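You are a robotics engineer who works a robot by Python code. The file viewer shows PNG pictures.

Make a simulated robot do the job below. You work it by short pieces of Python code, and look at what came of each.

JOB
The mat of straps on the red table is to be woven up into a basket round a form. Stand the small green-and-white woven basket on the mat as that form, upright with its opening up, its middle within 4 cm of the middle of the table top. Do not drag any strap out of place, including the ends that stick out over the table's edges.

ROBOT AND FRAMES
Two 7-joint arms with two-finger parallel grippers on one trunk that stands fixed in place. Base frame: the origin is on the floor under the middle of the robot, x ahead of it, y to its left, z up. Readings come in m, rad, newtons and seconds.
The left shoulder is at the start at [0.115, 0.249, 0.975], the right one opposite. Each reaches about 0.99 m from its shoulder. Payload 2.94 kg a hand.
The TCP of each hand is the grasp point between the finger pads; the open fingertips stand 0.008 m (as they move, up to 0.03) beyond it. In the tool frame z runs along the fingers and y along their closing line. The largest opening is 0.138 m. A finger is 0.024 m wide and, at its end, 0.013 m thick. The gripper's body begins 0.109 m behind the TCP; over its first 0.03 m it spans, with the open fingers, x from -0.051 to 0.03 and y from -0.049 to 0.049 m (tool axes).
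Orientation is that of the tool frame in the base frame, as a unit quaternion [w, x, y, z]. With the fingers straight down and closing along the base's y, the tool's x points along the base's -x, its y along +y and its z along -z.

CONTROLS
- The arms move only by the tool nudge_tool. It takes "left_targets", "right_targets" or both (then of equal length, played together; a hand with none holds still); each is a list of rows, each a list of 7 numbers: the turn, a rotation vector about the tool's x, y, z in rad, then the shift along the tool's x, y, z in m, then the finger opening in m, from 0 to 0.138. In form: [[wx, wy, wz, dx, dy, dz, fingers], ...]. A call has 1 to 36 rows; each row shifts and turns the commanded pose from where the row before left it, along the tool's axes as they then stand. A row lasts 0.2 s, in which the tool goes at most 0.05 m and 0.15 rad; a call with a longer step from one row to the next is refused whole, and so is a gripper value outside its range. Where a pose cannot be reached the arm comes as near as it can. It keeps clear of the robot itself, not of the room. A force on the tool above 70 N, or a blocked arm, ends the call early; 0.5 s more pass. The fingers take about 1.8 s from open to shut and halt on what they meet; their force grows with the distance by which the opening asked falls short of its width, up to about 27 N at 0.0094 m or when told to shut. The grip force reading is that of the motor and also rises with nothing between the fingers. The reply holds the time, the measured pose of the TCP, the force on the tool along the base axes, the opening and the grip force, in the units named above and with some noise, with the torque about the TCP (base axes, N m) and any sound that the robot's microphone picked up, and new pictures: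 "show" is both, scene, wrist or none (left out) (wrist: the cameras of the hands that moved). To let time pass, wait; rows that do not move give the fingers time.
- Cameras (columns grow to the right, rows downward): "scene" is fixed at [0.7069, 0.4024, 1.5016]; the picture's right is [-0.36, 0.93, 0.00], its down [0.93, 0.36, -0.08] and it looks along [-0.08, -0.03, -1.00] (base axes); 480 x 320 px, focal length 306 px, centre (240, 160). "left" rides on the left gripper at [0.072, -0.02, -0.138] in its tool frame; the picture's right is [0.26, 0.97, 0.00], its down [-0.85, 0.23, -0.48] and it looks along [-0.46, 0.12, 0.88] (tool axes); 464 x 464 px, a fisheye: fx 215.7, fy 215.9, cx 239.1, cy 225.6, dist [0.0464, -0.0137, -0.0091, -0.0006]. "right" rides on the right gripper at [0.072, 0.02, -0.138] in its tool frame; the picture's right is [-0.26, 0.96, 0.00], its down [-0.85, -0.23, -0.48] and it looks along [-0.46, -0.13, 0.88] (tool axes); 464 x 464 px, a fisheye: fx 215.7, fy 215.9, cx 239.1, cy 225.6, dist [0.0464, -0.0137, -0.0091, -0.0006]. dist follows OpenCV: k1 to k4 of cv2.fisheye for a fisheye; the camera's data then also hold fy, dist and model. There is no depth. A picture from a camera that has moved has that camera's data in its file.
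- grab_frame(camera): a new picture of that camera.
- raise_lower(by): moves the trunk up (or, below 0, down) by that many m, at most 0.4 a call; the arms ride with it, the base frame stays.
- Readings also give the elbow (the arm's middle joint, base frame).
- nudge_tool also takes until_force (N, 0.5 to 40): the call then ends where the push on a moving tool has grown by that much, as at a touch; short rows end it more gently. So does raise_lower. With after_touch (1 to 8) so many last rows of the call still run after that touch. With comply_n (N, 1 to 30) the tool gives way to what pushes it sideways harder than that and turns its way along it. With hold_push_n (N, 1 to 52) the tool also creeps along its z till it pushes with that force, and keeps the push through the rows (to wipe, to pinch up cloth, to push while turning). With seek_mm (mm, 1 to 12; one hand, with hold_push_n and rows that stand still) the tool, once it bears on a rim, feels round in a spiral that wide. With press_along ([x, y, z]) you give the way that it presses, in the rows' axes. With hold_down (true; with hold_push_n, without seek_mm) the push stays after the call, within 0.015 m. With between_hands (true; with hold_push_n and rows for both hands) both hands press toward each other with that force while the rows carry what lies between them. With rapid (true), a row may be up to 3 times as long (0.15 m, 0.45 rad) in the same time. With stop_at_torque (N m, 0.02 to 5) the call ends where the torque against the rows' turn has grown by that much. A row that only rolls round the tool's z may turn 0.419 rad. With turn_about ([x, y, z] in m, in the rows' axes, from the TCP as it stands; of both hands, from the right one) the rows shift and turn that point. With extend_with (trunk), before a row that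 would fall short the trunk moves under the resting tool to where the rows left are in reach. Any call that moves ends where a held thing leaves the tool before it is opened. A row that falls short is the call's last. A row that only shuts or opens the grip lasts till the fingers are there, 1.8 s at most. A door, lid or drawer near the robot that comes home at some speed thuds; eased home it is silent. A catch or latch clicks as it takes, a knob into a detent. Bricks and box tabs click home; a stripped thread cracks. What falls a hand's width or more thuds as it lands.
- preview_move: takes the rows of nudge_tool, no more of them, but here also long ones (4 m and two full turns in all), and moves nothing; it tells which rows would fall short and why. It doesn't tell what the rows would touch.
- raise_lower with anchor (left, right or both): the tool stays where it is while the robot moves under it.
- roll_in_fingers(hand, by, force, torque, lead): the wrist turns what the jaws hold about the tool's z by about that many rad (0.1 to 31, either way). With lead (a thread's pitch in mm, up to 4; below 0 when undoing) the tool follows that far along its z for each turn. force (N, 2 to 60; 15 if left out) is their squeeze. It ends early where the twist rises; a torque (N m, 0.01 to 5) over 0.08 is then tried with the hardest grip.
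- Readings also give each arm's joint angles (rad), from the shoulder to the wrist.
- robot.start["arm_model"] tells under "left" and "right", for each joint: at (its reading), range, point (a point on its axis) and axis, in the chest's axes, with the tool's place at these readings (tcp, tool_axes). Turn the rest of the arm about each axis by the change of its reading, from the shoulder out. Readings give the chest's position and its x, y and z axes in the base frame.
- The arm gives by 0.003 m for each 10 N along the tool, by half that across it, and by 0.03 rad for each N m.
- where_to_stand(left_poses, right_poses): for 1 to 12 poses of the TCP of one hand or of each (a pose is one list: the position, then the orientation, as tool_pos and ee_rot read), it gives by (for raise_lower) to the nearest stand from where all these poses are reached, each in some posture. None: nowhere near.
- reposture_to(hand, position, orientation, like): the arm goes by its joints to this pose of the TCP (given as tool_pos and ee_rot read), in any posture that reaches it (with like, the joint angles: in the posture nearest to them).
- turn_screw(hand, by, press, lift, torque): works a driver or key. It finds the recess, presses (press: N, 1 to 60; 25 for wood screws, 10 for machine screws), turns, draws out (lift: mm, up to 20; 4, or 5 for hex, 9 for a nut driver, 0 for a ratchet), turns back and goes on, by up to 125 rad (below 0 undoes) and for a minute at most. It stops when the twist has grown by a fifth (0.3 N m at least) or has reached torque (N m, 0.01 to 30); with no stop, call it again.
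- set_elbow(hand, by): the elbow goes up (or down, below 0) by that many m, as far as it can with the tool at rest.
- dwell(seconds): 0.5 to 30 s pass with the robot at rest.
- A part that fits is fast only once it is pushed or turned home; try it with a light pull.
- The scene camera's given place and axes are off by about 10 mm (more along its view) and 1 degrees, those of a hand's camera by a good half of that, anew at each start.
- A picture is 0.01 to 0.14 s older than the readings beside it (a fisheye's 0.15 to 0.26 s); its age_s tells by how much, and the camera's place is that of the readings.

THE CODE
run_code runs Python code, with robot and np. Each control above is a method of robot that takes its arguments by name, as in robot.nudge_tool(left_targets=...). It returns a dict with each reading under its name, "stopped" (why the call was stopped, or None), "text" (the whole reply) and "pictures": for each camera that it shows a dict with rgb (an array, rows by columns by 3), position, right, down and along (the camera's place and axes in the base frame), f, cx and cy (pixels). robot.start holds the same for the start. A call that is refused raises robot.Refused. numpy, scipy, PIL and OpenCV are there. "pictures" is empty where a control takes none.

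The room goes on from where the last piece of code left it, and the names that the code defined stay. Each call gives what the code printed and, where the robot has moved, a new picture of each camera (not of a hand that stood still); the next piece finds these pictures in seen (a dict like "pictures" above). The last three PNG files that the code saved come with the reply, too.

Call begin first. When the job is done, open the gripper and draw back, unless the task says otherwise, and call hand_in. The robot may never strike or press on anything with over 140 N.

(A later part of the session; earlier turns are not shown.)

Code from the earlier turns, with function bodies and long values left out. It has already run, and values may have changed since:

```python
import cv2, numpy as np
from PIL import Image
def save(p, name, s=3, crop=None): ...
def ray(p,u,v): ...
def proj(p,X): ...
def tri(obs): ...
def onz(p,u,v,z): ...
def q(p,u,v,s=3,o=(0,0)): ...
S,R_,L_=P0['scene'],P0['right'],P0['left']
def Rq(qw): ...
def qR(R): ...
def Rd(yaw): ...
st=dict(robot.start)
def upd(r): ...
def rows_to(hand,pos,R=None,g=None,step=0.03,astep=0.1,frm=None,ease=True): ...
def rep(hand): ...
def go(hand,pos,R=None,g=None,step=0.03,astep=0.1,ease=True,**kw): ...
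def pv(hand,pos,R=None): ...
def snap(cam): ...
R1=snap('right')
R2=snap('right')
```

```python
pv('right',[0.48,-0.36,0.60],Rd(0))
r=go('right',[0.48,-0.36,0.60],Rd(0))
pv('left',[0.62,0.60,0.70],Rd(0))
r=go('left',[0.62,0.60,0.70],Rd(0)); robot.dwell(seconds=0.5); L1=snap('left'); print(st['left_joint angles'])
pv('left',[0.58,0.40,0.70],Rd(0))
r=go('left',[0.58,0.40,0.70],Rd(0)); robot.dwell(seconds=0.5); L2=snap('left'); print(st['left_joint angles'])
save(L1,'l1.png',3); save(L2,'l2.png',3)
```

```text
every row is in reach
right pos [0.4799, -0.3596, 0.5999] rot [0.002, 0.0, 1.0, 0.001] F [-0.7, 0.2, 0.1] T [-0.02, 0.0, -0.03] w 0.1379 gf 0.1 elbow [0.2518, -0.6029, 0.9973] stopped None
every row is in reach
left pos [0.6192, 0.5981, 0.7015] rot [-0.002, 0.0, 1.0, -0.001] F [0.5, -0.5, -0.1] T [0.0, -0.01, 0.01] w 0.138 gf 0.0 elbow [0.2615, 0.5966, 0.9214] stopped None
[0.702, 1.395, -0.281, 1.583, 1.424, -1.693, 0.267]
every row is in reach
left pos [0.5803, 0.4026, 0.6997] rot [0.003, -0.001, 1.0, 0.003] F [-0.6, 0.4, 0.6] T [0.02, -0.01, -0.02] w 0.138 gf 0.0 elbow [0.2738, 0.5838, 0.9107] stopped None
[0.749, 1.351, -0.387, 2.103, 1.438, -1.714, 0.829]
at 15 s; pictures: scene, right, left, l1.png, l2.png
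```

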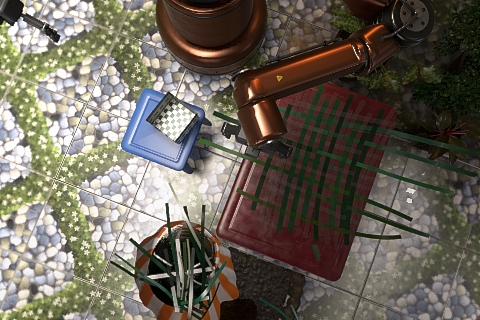

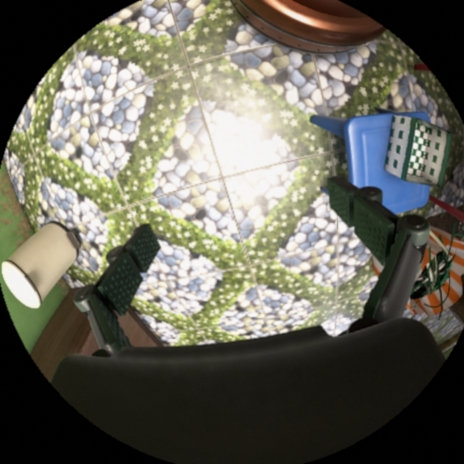

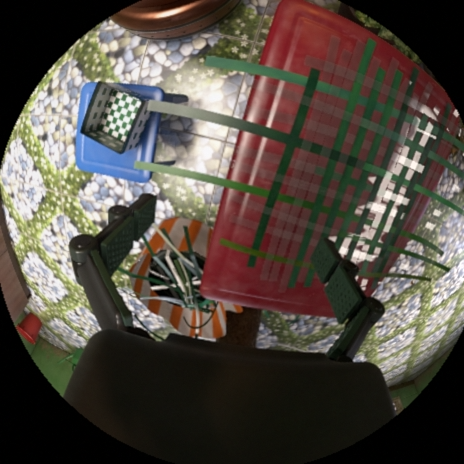

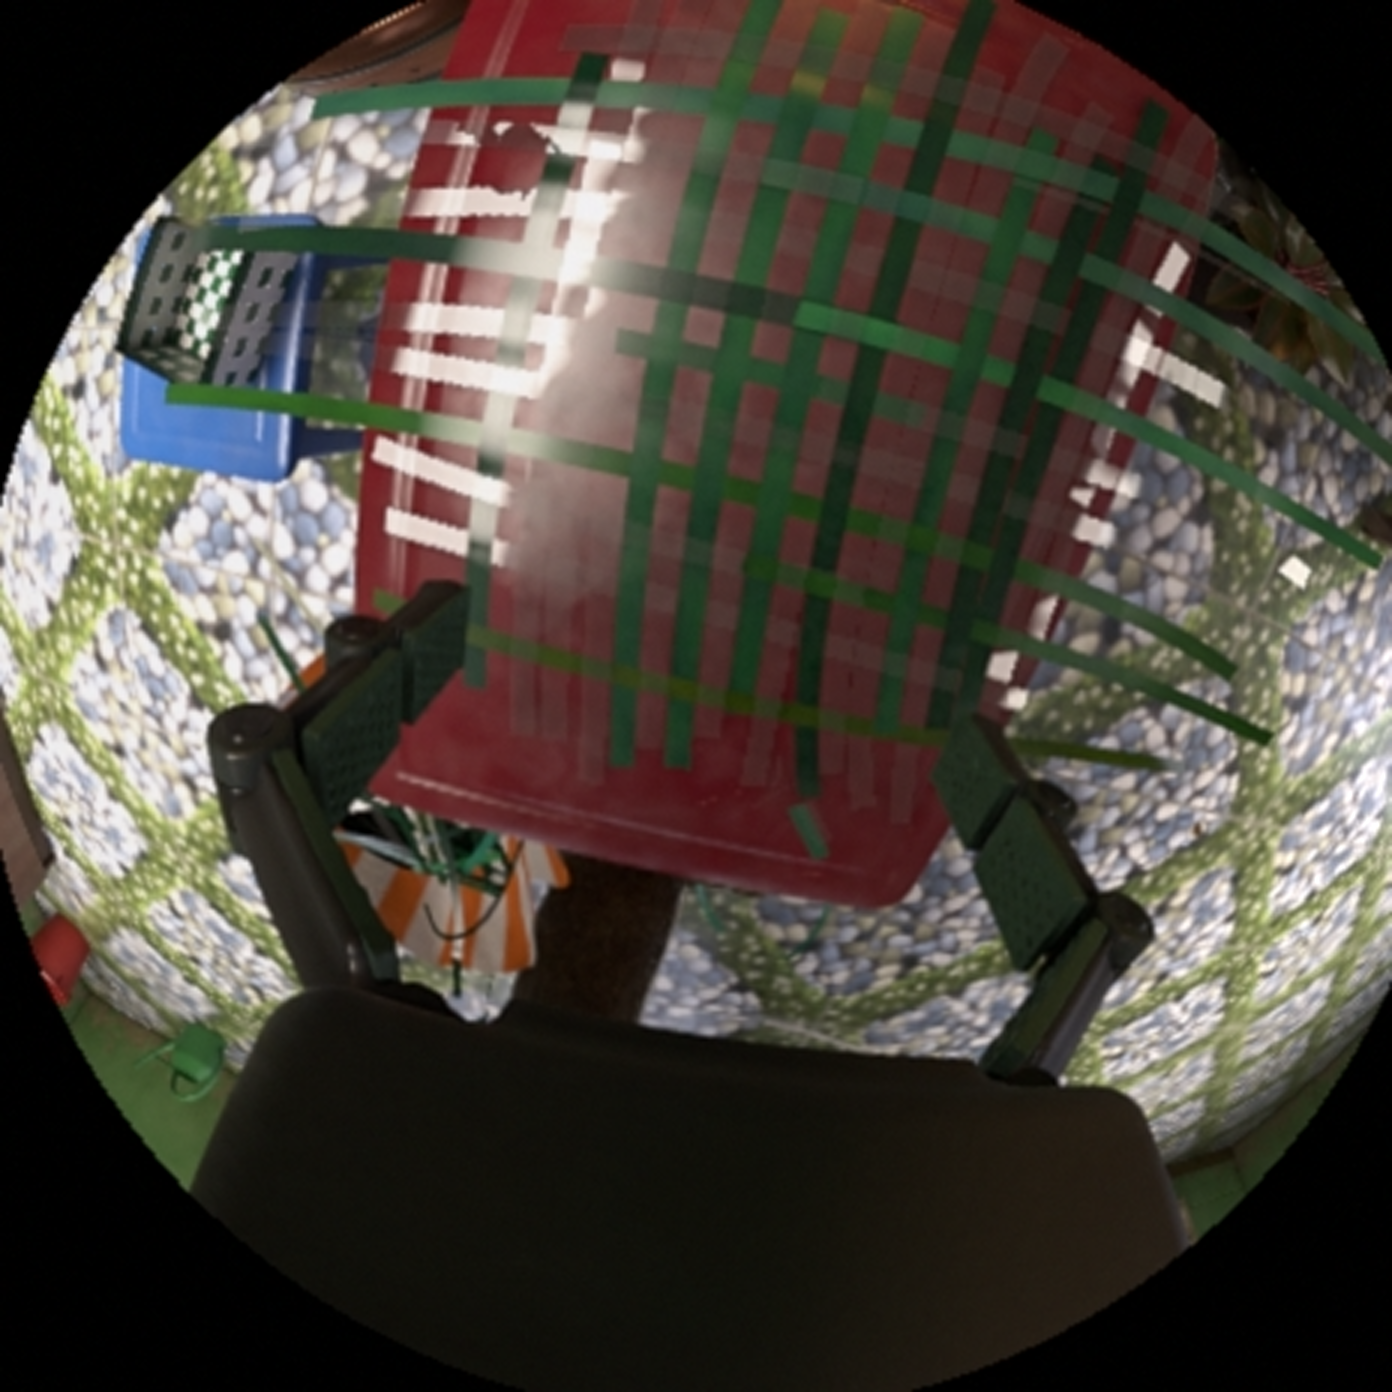

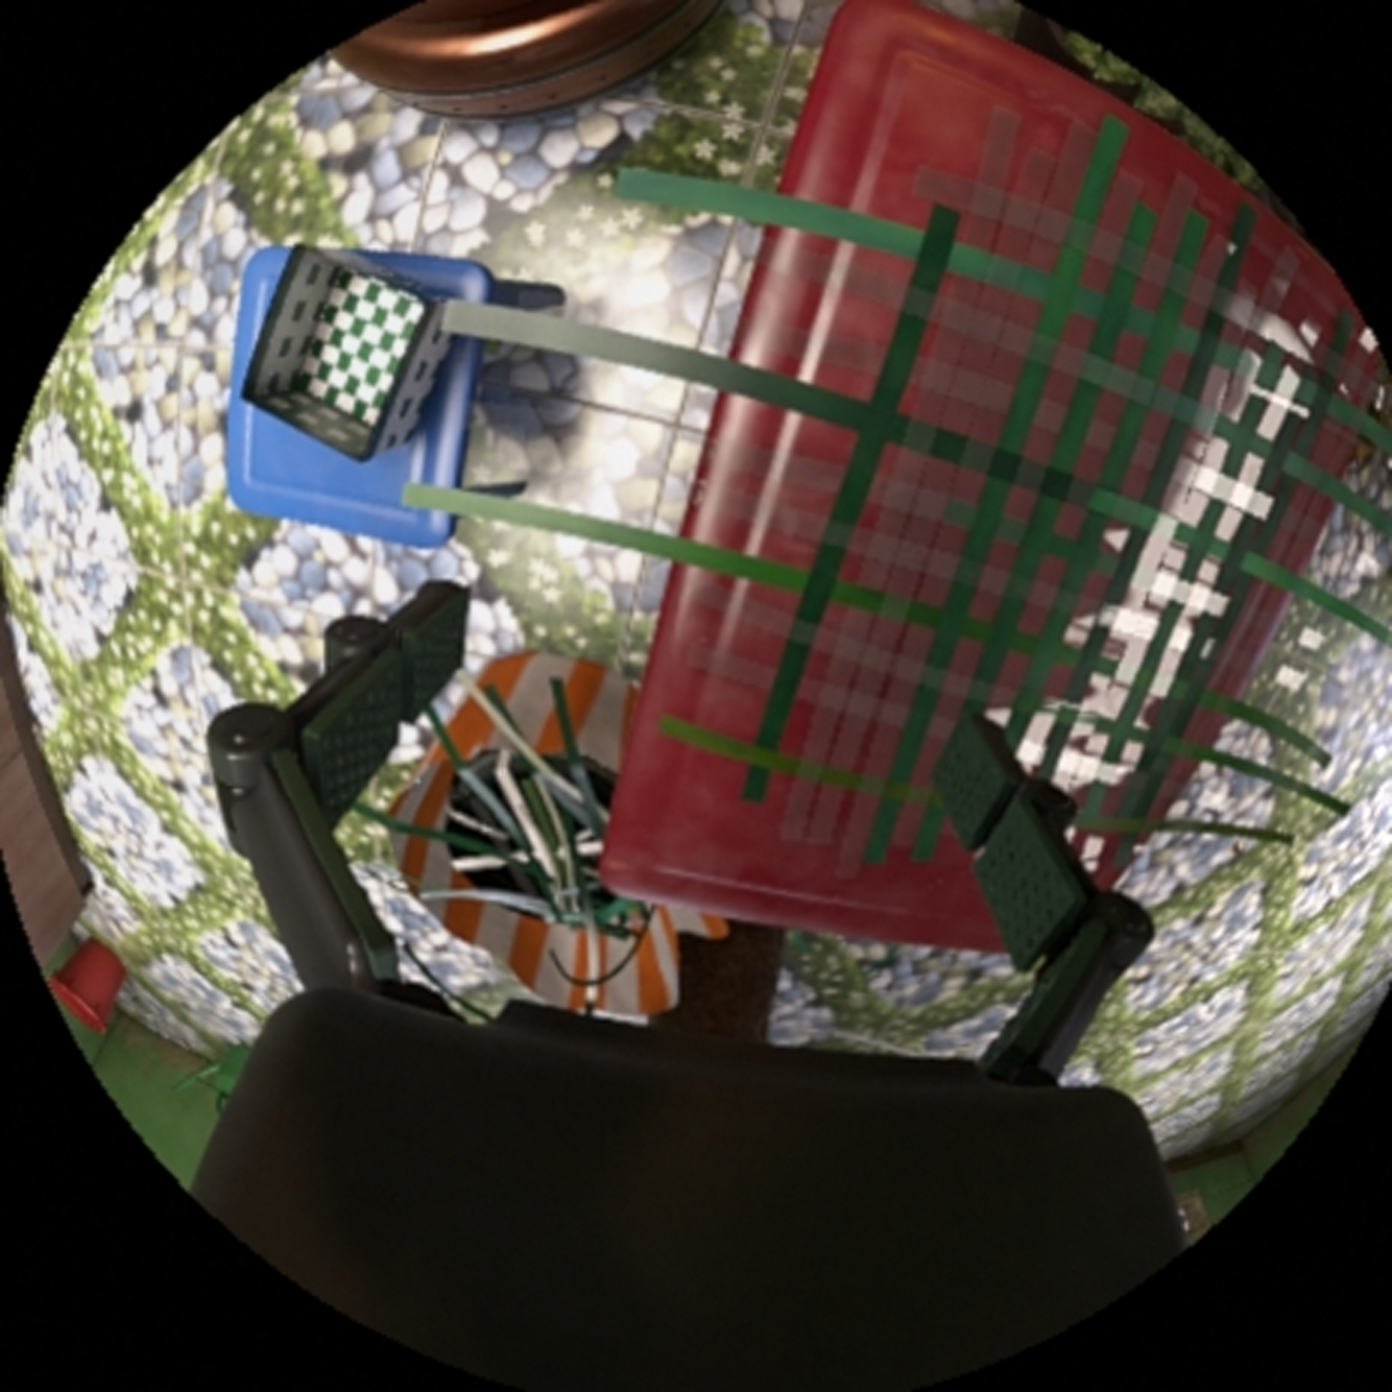

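```python
for a,b,c in [((510,848),(476,685),(753,798)),((626,905),(622,766),(875,862)),((668,906),(678,768),(922,860)),((326,378),(314,107),(616,183)),((230,618),(167,395),(405,494)),((430,790),(374,599),(661,723)),((1105,360),(1157,103),(1347,312))]:
    print(tri([q(L_,*a),q(L1,*b),q(L2,*c)]))
print('rim',tri([q(L_,177,381),q(L1,163,218),q(L2,297,246)]),tri([q(L_,151,506),q(L1,117,347),q(L2,243,397)]),tri([q(L_,237,560),q(L2,364,461)]))
def projN(p,X):
    d=X-np.array(p['position']); c=np.stack([d@p['right'],d@p['down'],d@p['along']],-1)
    if p.get('model')=='fisheye':
        r=np.hypot(c[...,0],c[...,1])+1e-12; t=np.arctan2(r,c[...,2]); k=p['dist']
        td=t*(1+k[0]*t**2+k[1]*t**4+k[2]*t**6+k[3]*t**8)
        u=p['cx']+p['f']*td*c[...,0]/r; v=p['cy']+p['fy']*td*c[...,1]/r
        u[t>1.3]=-10
        return u,v
    return p['cx']+p['f']*c[...,0]/c[...,2],p['cy']+p['f']*c[...,1]/c[...,2]
def ortho(p,z,xr=(0.2,0.95),yr=(0.15,0.95),res=0.001,grid=0.1):
    xs=np.arange(xr[0],xr[1],res); ys=np.arange(yr[0],yr[1],res)
    X,Y=np.meshgrid(xs,ys,indexing='ij')
    u,v=projN(p,np.stack([X,Y,np.full_like(X,z)],-1))
    im=cv2.remap(np.asarray(p['rgb']),u.astype('f4'),v.astype('f4'),cv2.INTER_CUBIC)
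    if grid:
        for x in np.arange(np.ceil(xr[0]/grid)*grid,xr[1],grid):
            i=int(round((x-xr[0])/res)); cv2.line(im,(0,i),(12,i),(255,255,0),1); cv2.putText(im,'%.2f'%x,(14,i+4),0,0.4,(255,255,0))
            for y in np.arange(np.ceil(yr[0]/grid)*grid,yr[1],grid):
                j=int(round((y-yr[0])/res)); cv2.drawMarker(im,(j,i),(255,255,0),cv2.MARKER_CROSS,8)
        for y in np.arange(np.ceil(yr[0]/grid)*grid,yr[1],grid):
            j=int(round((y-yr[0])/res)); cv2.putText(im,'%.2f'%y,(j-14,12),0,0.4,(255,255,0))
    return im
S1=seen['scene']
Image.fromarray(np.hstack([ortho(L_,0.5),ortho(L2,0.5)])).save('o1.png')
Image.fromarray(np.hstack([ortho(S,0.5),ortho(L1,0.5)])).save('o2.png')
```

```text
(array([0.7737, 0.4805, 0.4947]), [0.001, 0.0007, 0.0006])
(array([0.8051, 0.5846, 0.5008]), [0.0011, 0.0013, 0.0008])
(array([0.7962, 0.6199, 0.5007]), [0.0006, 0.0008, 0.0005])
(array([0.4359, 0.3121, 0.4919]), [0.0007, 0.0004, 0.0007])
(array([0.6213, 0.232 , 0.4962]), [0.002, 0.0008, 0.0017])
(array([0.7312, 0.4081, 0.4947]), [0.0033, 0.0015, 0.002])
(array([0.3001, 0.7729, 0.4975]), [0.0012, 0.001, 0.0006])
rim (array([0.4785, 0.016 , 0.3258]), [0.0018, 0.0021, 0.0013]) (array([ 0.6097, -0.0054,  0.3473]), [0.002, 0.0025, 0.0023]) (array([0.6484, 0.1251, 0.3501]), [0.0005, 0.0005])
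at 15 s; pictures: o1.png, o2.png
```

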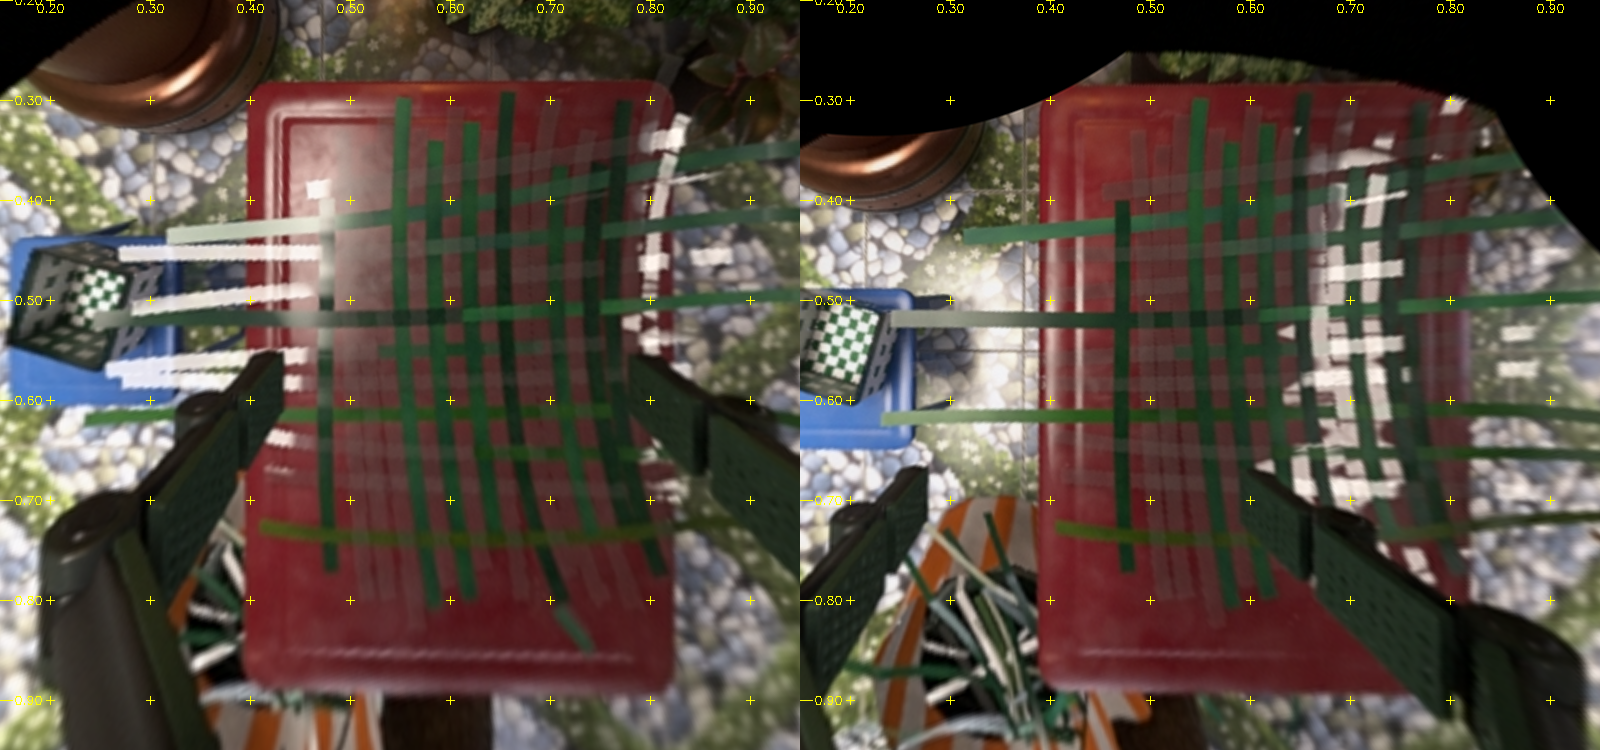

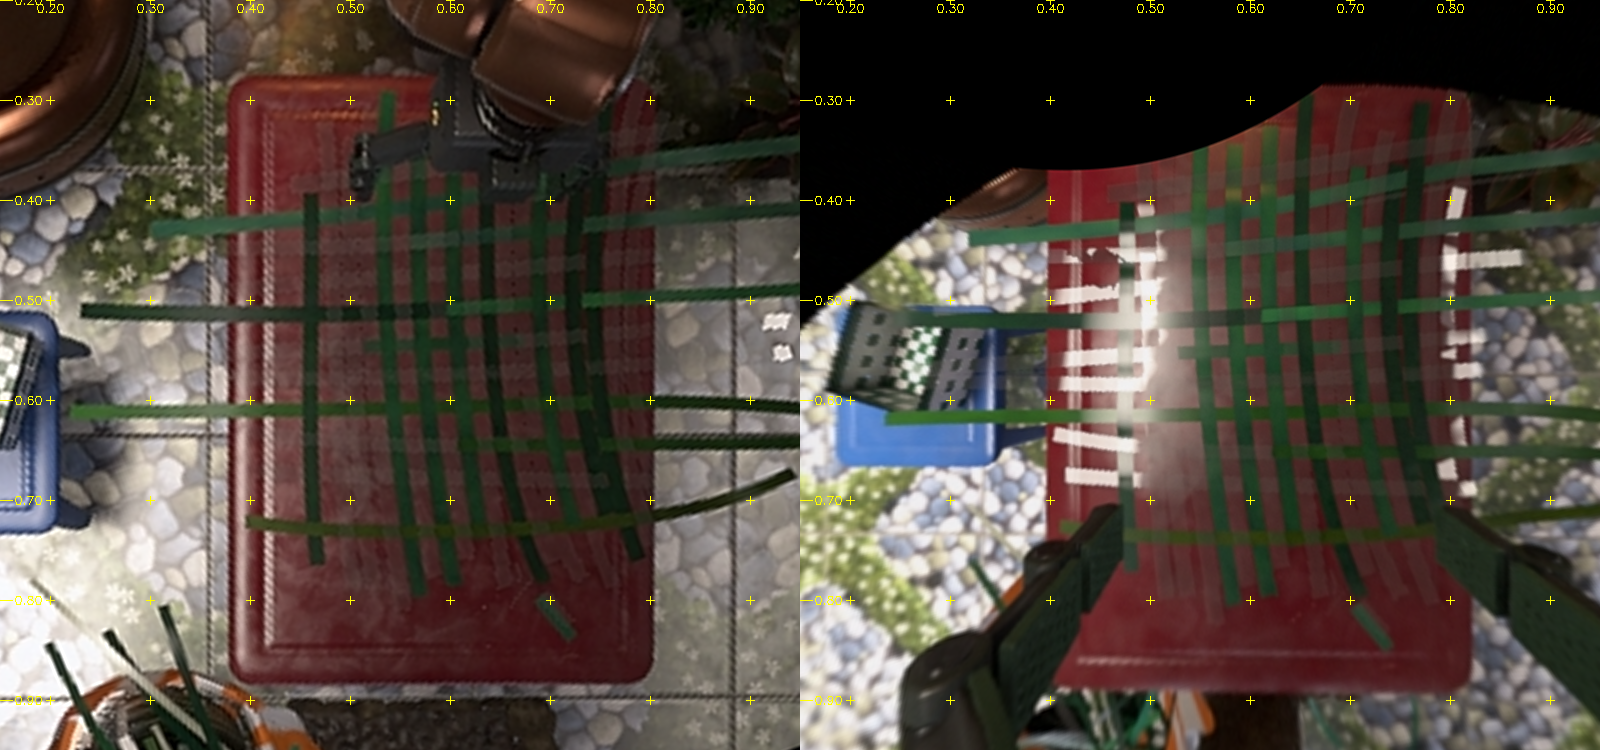

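```python
pv('left',[0.54,0.02,0.68],Rd(-16))
rows=rows_to('left',[0.54,0.02,0.68],Rd(-16),step=0.05,ease=False)+rows_to('left',[0.53,0.0,0.32],Rd(-16),step=0.05,ease=False,frm=(np.array([0.54,0.02,0.68]),Rd(-16)))
print(robot.preview_move(left_targets=rows)['text'])
r=go('left',[0.54,0.02,0.68],Rd(-16)); robot.dwell(seconds=0.5); L3=snap('left'); print(st['left_joint angles'])
save(L3,'l1.png',3)
```

```text
every row is in reach
every row is in reach
left pos [0.5379, 0.0183, 0.6809] rot [0.001, 0.142, 0.99, -0.002] F [0.9, -0.6, -0.5] T [0.02, -0.03, -0.02] w 0.138 gf 0.1 elbow [0.4858, 0.3682, 0.8818] stopped None
[1.407, 0.696, -1.08, 2.157, 1.349, -1.747, 1.403]
at 19 s; pictures: scene, left, l1.png
```

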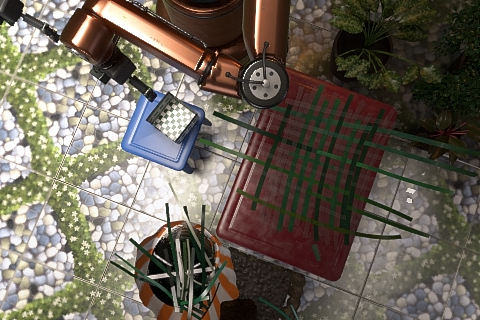

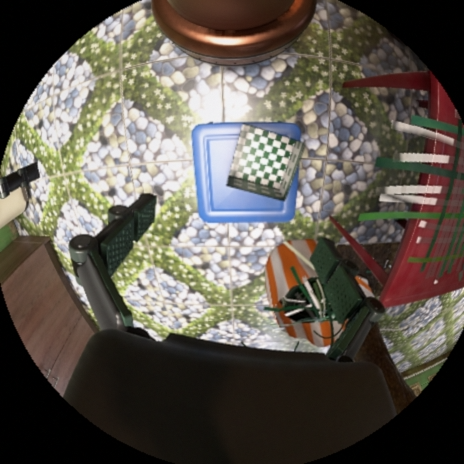

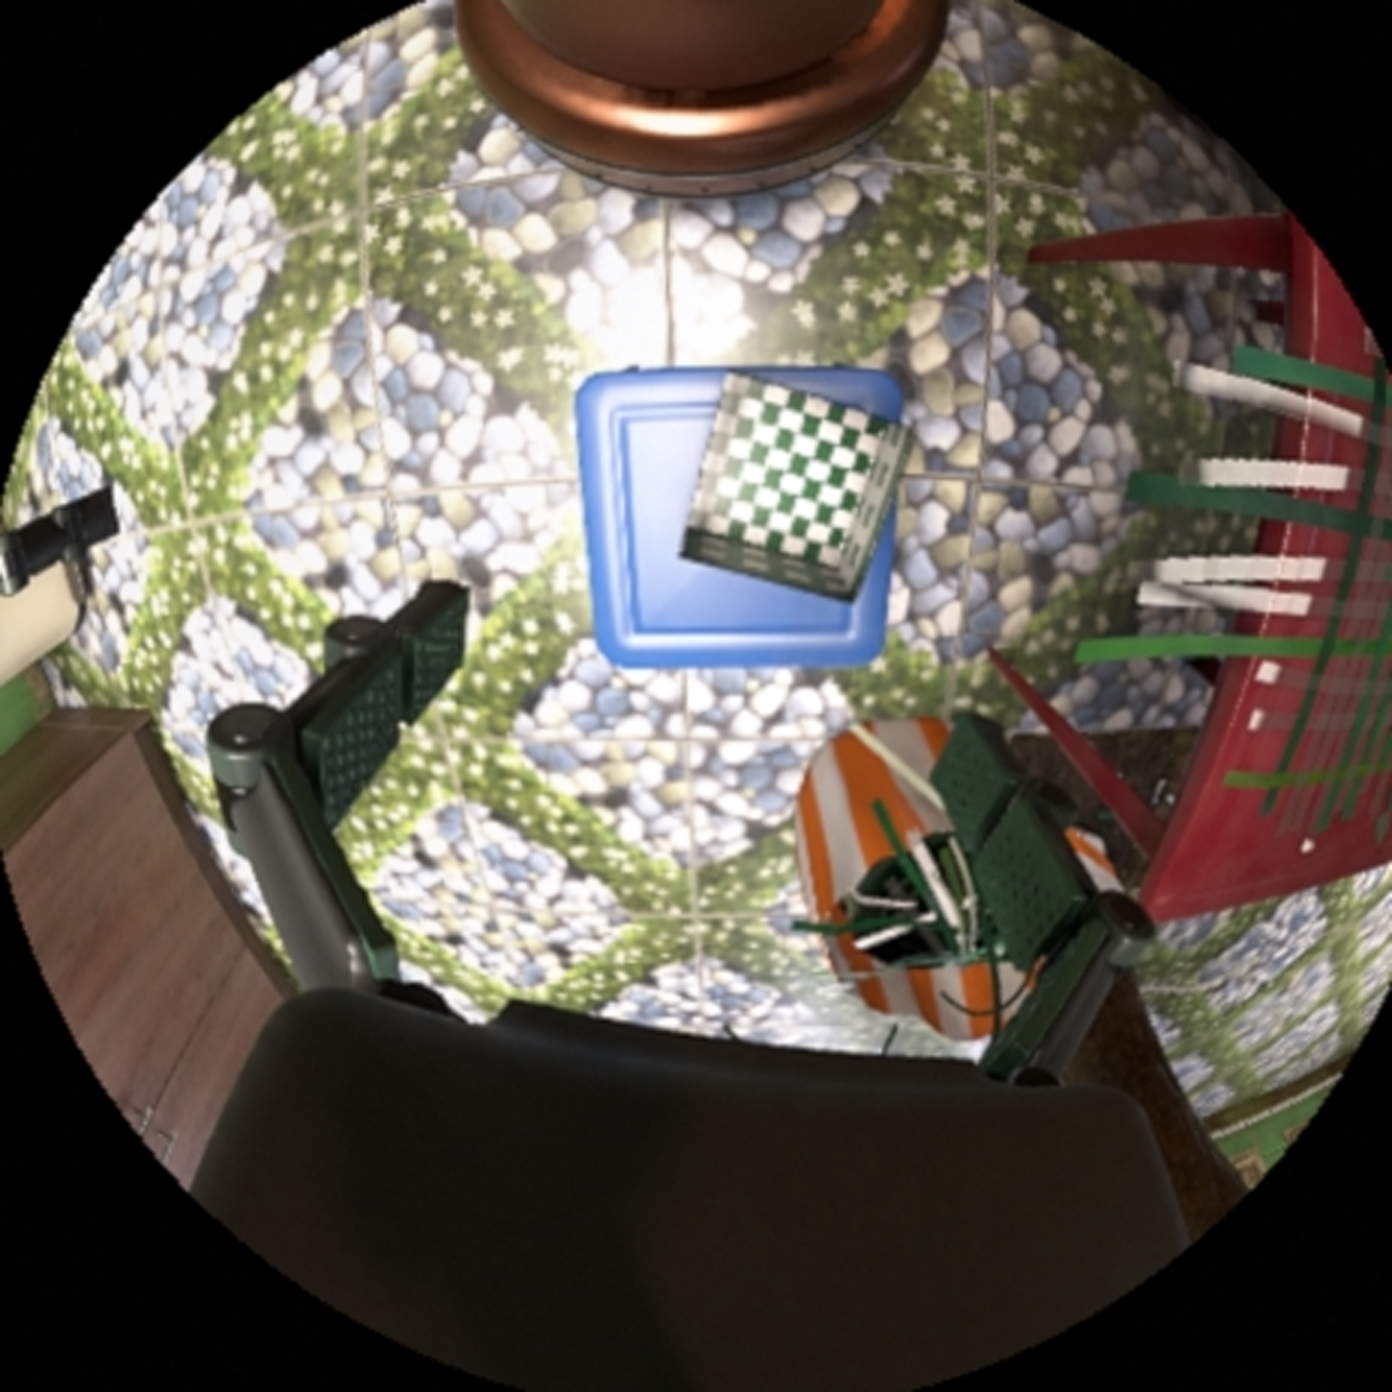

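```python
r=go('left',[0.54,0.02,0.47],Rd(-16)); robot.dwell(seconds=0.5); L4=snap('left'); print(st['left_joint angles']); print([l for l in r['text'].split('\n') if 'allow' in l])
pv('left',[0.54,0.02,0.47],Rd(-86)); pv('left',[0.54,0.02,0.47],Rd(54))
save(L4,'l1.png',3)
```

```text
left pos [0.5399, 0.0201, 0.4712] rot [-0.002, 0.137, 0.991, -0.001] F [-0.2, 0.1, -0.1] T [0.03, -0.03, 0.02] w 0.138 gf 0.0 elbow [0.4388, 0.3589, 0.7829] stopped None
[1.171, 0.588, -1.349, 1.881, 0.974, -1.463, 1.267]
["left joints allow a turn about the tool's z of: [4.887, -2.618]"]
every row is in reach
every row is in reach
at 22 s; pictures: scene, left, l1.png
```

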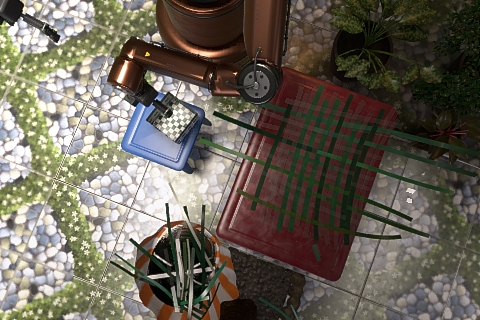

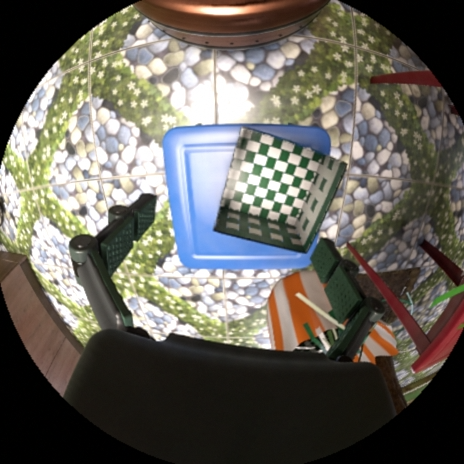

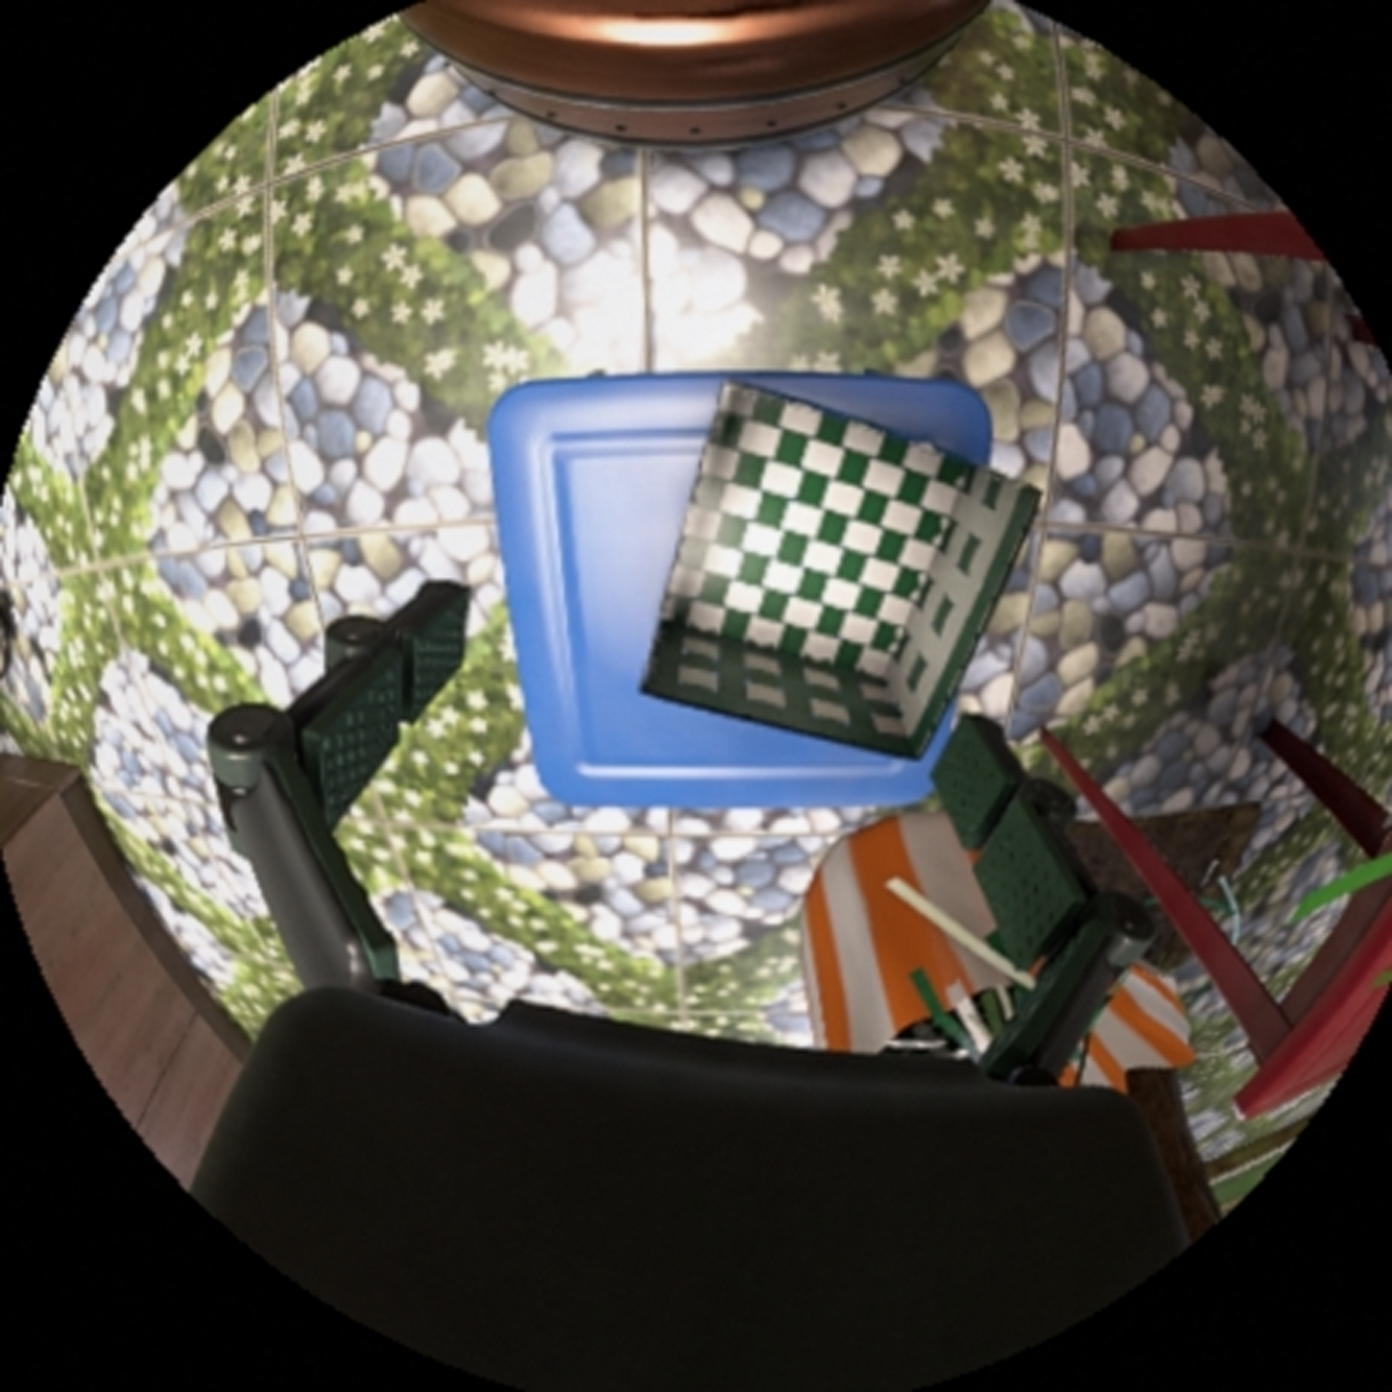

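```python
r=go('left',[0.54,0.02,0.47],Rd(-86)); robot.dwell(seconds=0.5); L5=snap('left')
r=go('left',[0.54,0.02,0.47],Rd(54)); robot.dwell(seconds=0.5); L6=snap('left')
r=go('left',[0.53,0.0,0.43],Rd(-16),g=0.05); upd(robot.dwell(seconds=1)); L7=snap('left')
save(L5,'l1.png',3); save(L6,'l2.png',3); save(L7,'l3.png',3)
```

```text
left pos [0.5407, 0.021, 0.4674] rot [0.0, 0.683, 0.731, 0.0] F [0.3, 0.3, -0.6] T [-0.01, 0.02, 0.0] w 0.138 gf 0.1 elbow [0.4701, 0.3549, 0.8347] stopped None
left pos [0.5405, 0.0216, 0.4718] rot [0.003, -0.453, 0.892, 0.0] F [0.1, 0.2, -0.9] T [-0.04, -0.01, -0.01] w 0.138 gf 0.0 elbow [0.3941, 0.3471, 0.7217] stopped None
left pos [0.5293, -0.0031, 0.4294] rot [0.0, 0.138, 0.99, 0.001] F [0.0, -0.1, 0.2] T [-0.01, -0.02, -0.01] w 0.0498 gf 0.1 elbow [0.4339, 0.3339, 0.7635] stopped None
at 37 s; pictures: scene, left, l1.png, l2.png, l3.png
```

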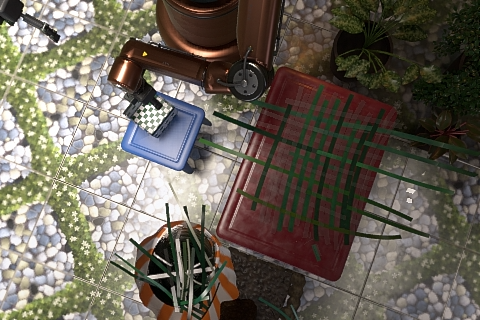

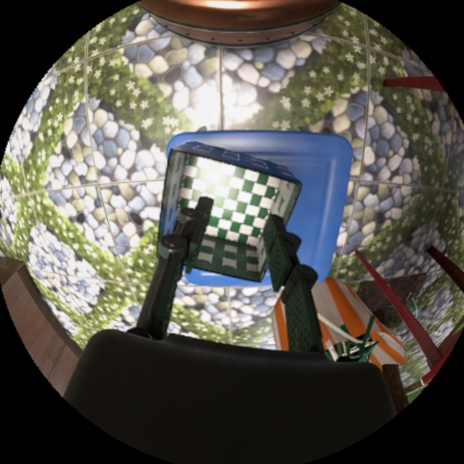

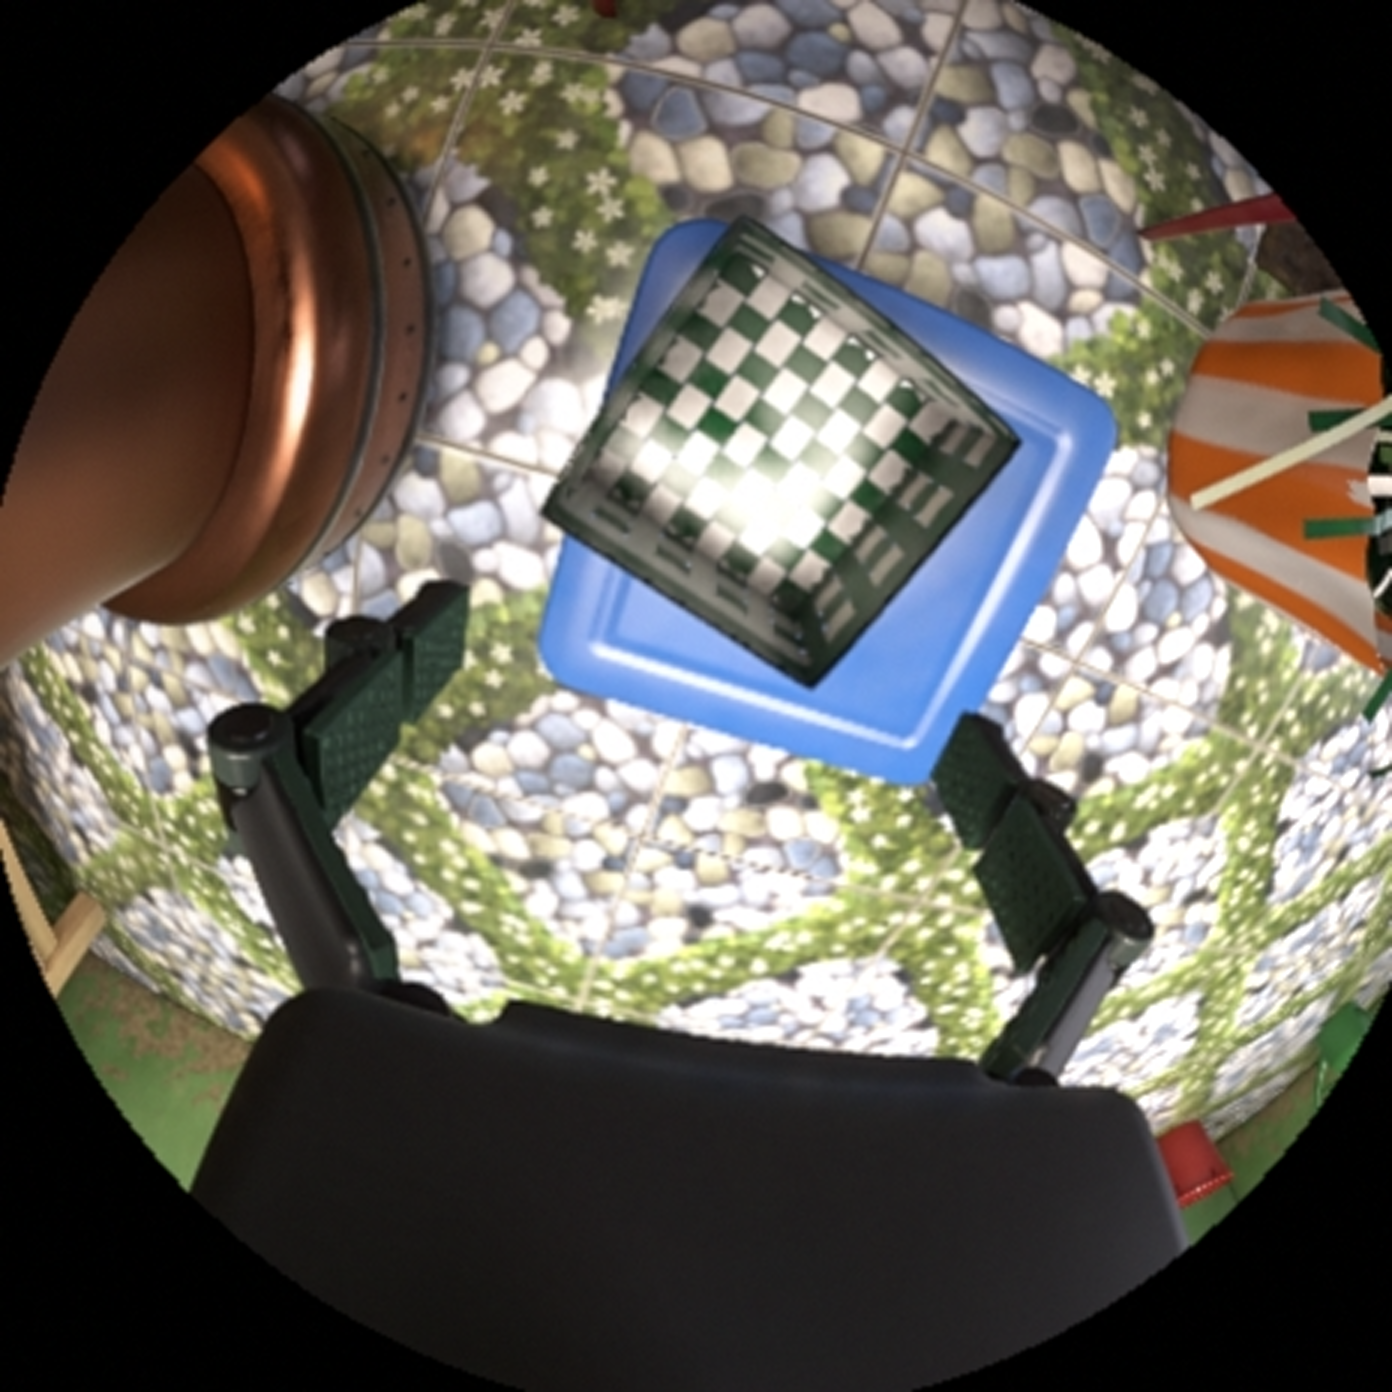

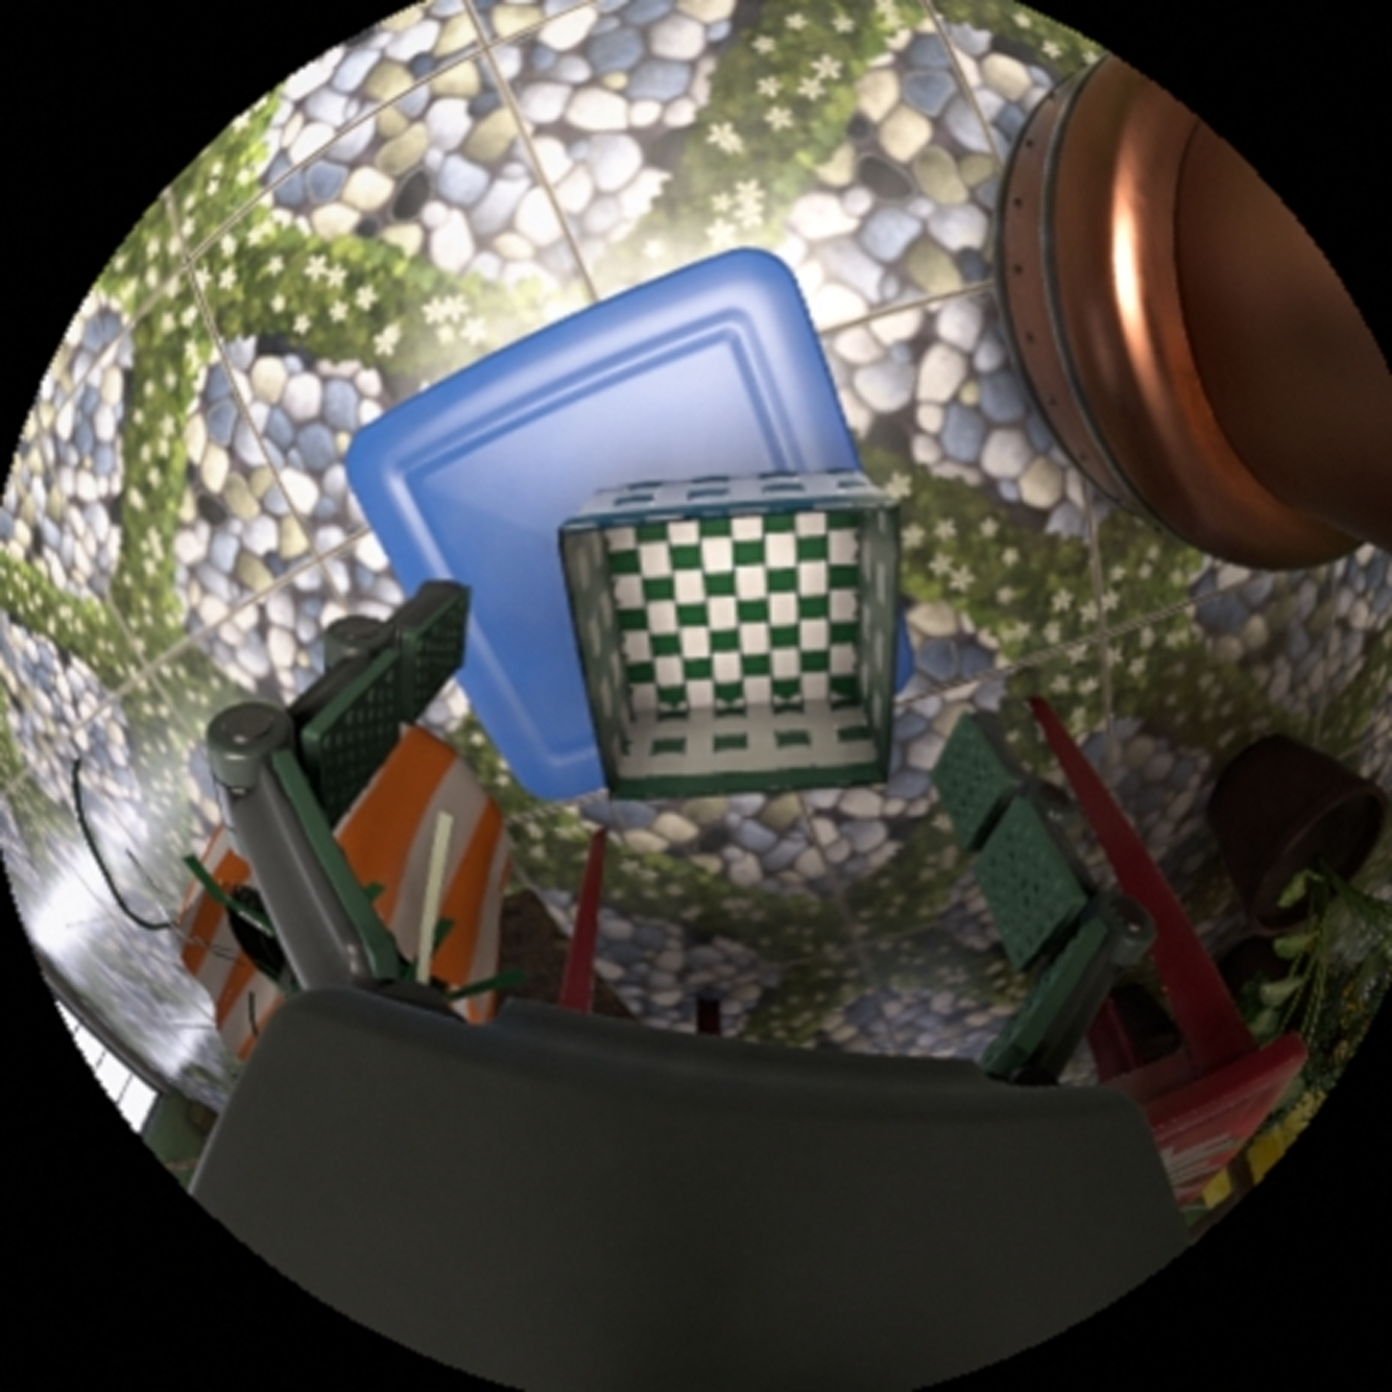

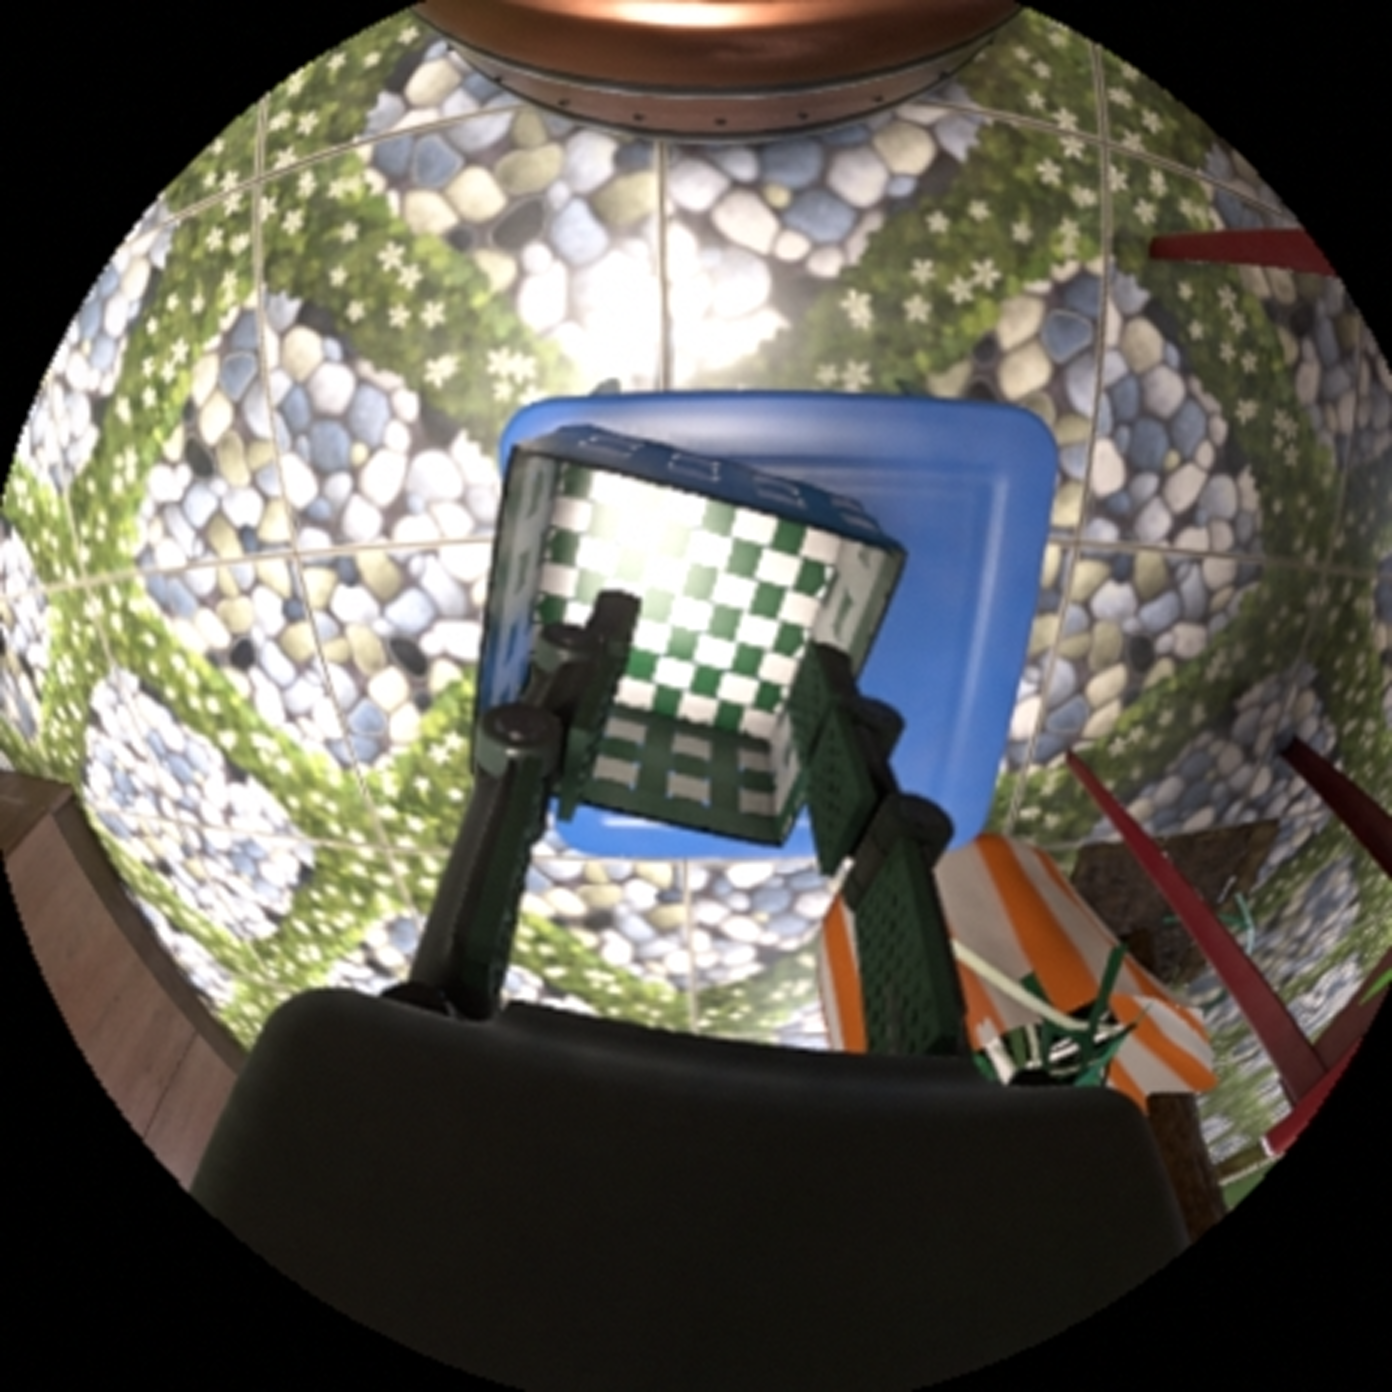

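```python
print(r['text'])
d=upd(robot.dwell(seconds=3)); print([l for l in d['text'].split('\n') if 'sound' in l.lower() or 'force' in l])
L8=snap('left'); S2=snap('scene'); R3=snap('right')
print('diff L7-L8', np.abs(L8['rgb'].astype(float)-L7['rgb']).mean())
xr=(0.38,0.80); yr=(-0.2,0.22)
Image.fromarray(np.hstack([ortho(p,0.27,xr,yr,0.0008) for p in (L4,L6,L8)])).save('o1.png')
save(S2,'s.png',3); save(R3,'r.png',6,(300,80,464,240))
```

```text
time: 36.4
left_tool_pos: [0.5293, -0.0031, 0.4294]
left_ee_rot: [0.0, 0.138, 0.99, 0.001]
left_contact_force: [0.0, -0.1, 0.2]
left_wrist_torque: [-0.01, -0.02, -0.01]
left_gripper_width: 0.0498
left_grasp_force: 0.1
left_joint angles: [1.148, 0.51, -1.412, 1.782, 0.916, -1.405, 1.279]
left_elbow: [0.4339, 0.3339, 0.7635]
right_tool_pos: [0.48, -0.36, 0.5996]
right_ee_rot: [0.002, 0.0, 1.0, 0.001]
right_contact_force: [-0.1, 0.1, -0.2]
right_wrist_torque: [0.0, 0.0, 0.02]
right_gripper_width: 0.1379
right_grasp_force: 0.1
right_joint angles: [0.953, 1.625, -1.117, 2.41, 1.257, -1.18, 1.115]
right_elbow: [0.2543, -0.6033, 0.9994]
left joints allow a turn about the tool's z of: [4.887, -2.618]
trunk travel left (down, up): [-0.15, 0.584]
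chest position: [0.1003, -0.001, 0.9776]
chest axes: [[0.9615, 0.0001, -0.2749], [0.0, 1.0, 0.0004], [0.2749, -0.0004, 0.9615]]
['left_contact_force: [-0.5, -0.2, 0.2]', 'left_mean force: [-0.02, -0.11, -0.09]', 'left_grasp_force: 0.0', 'right_contact_force: [1.0, -0.1, 0.2]', 'right_mean force: [-0.05, 0.08, 0.0]', 'right_grasp_force: 0.0']
diff L7-L8 6.062348270907649
at 40 s; pictures: scene, o1.png, s.png, r.png
```

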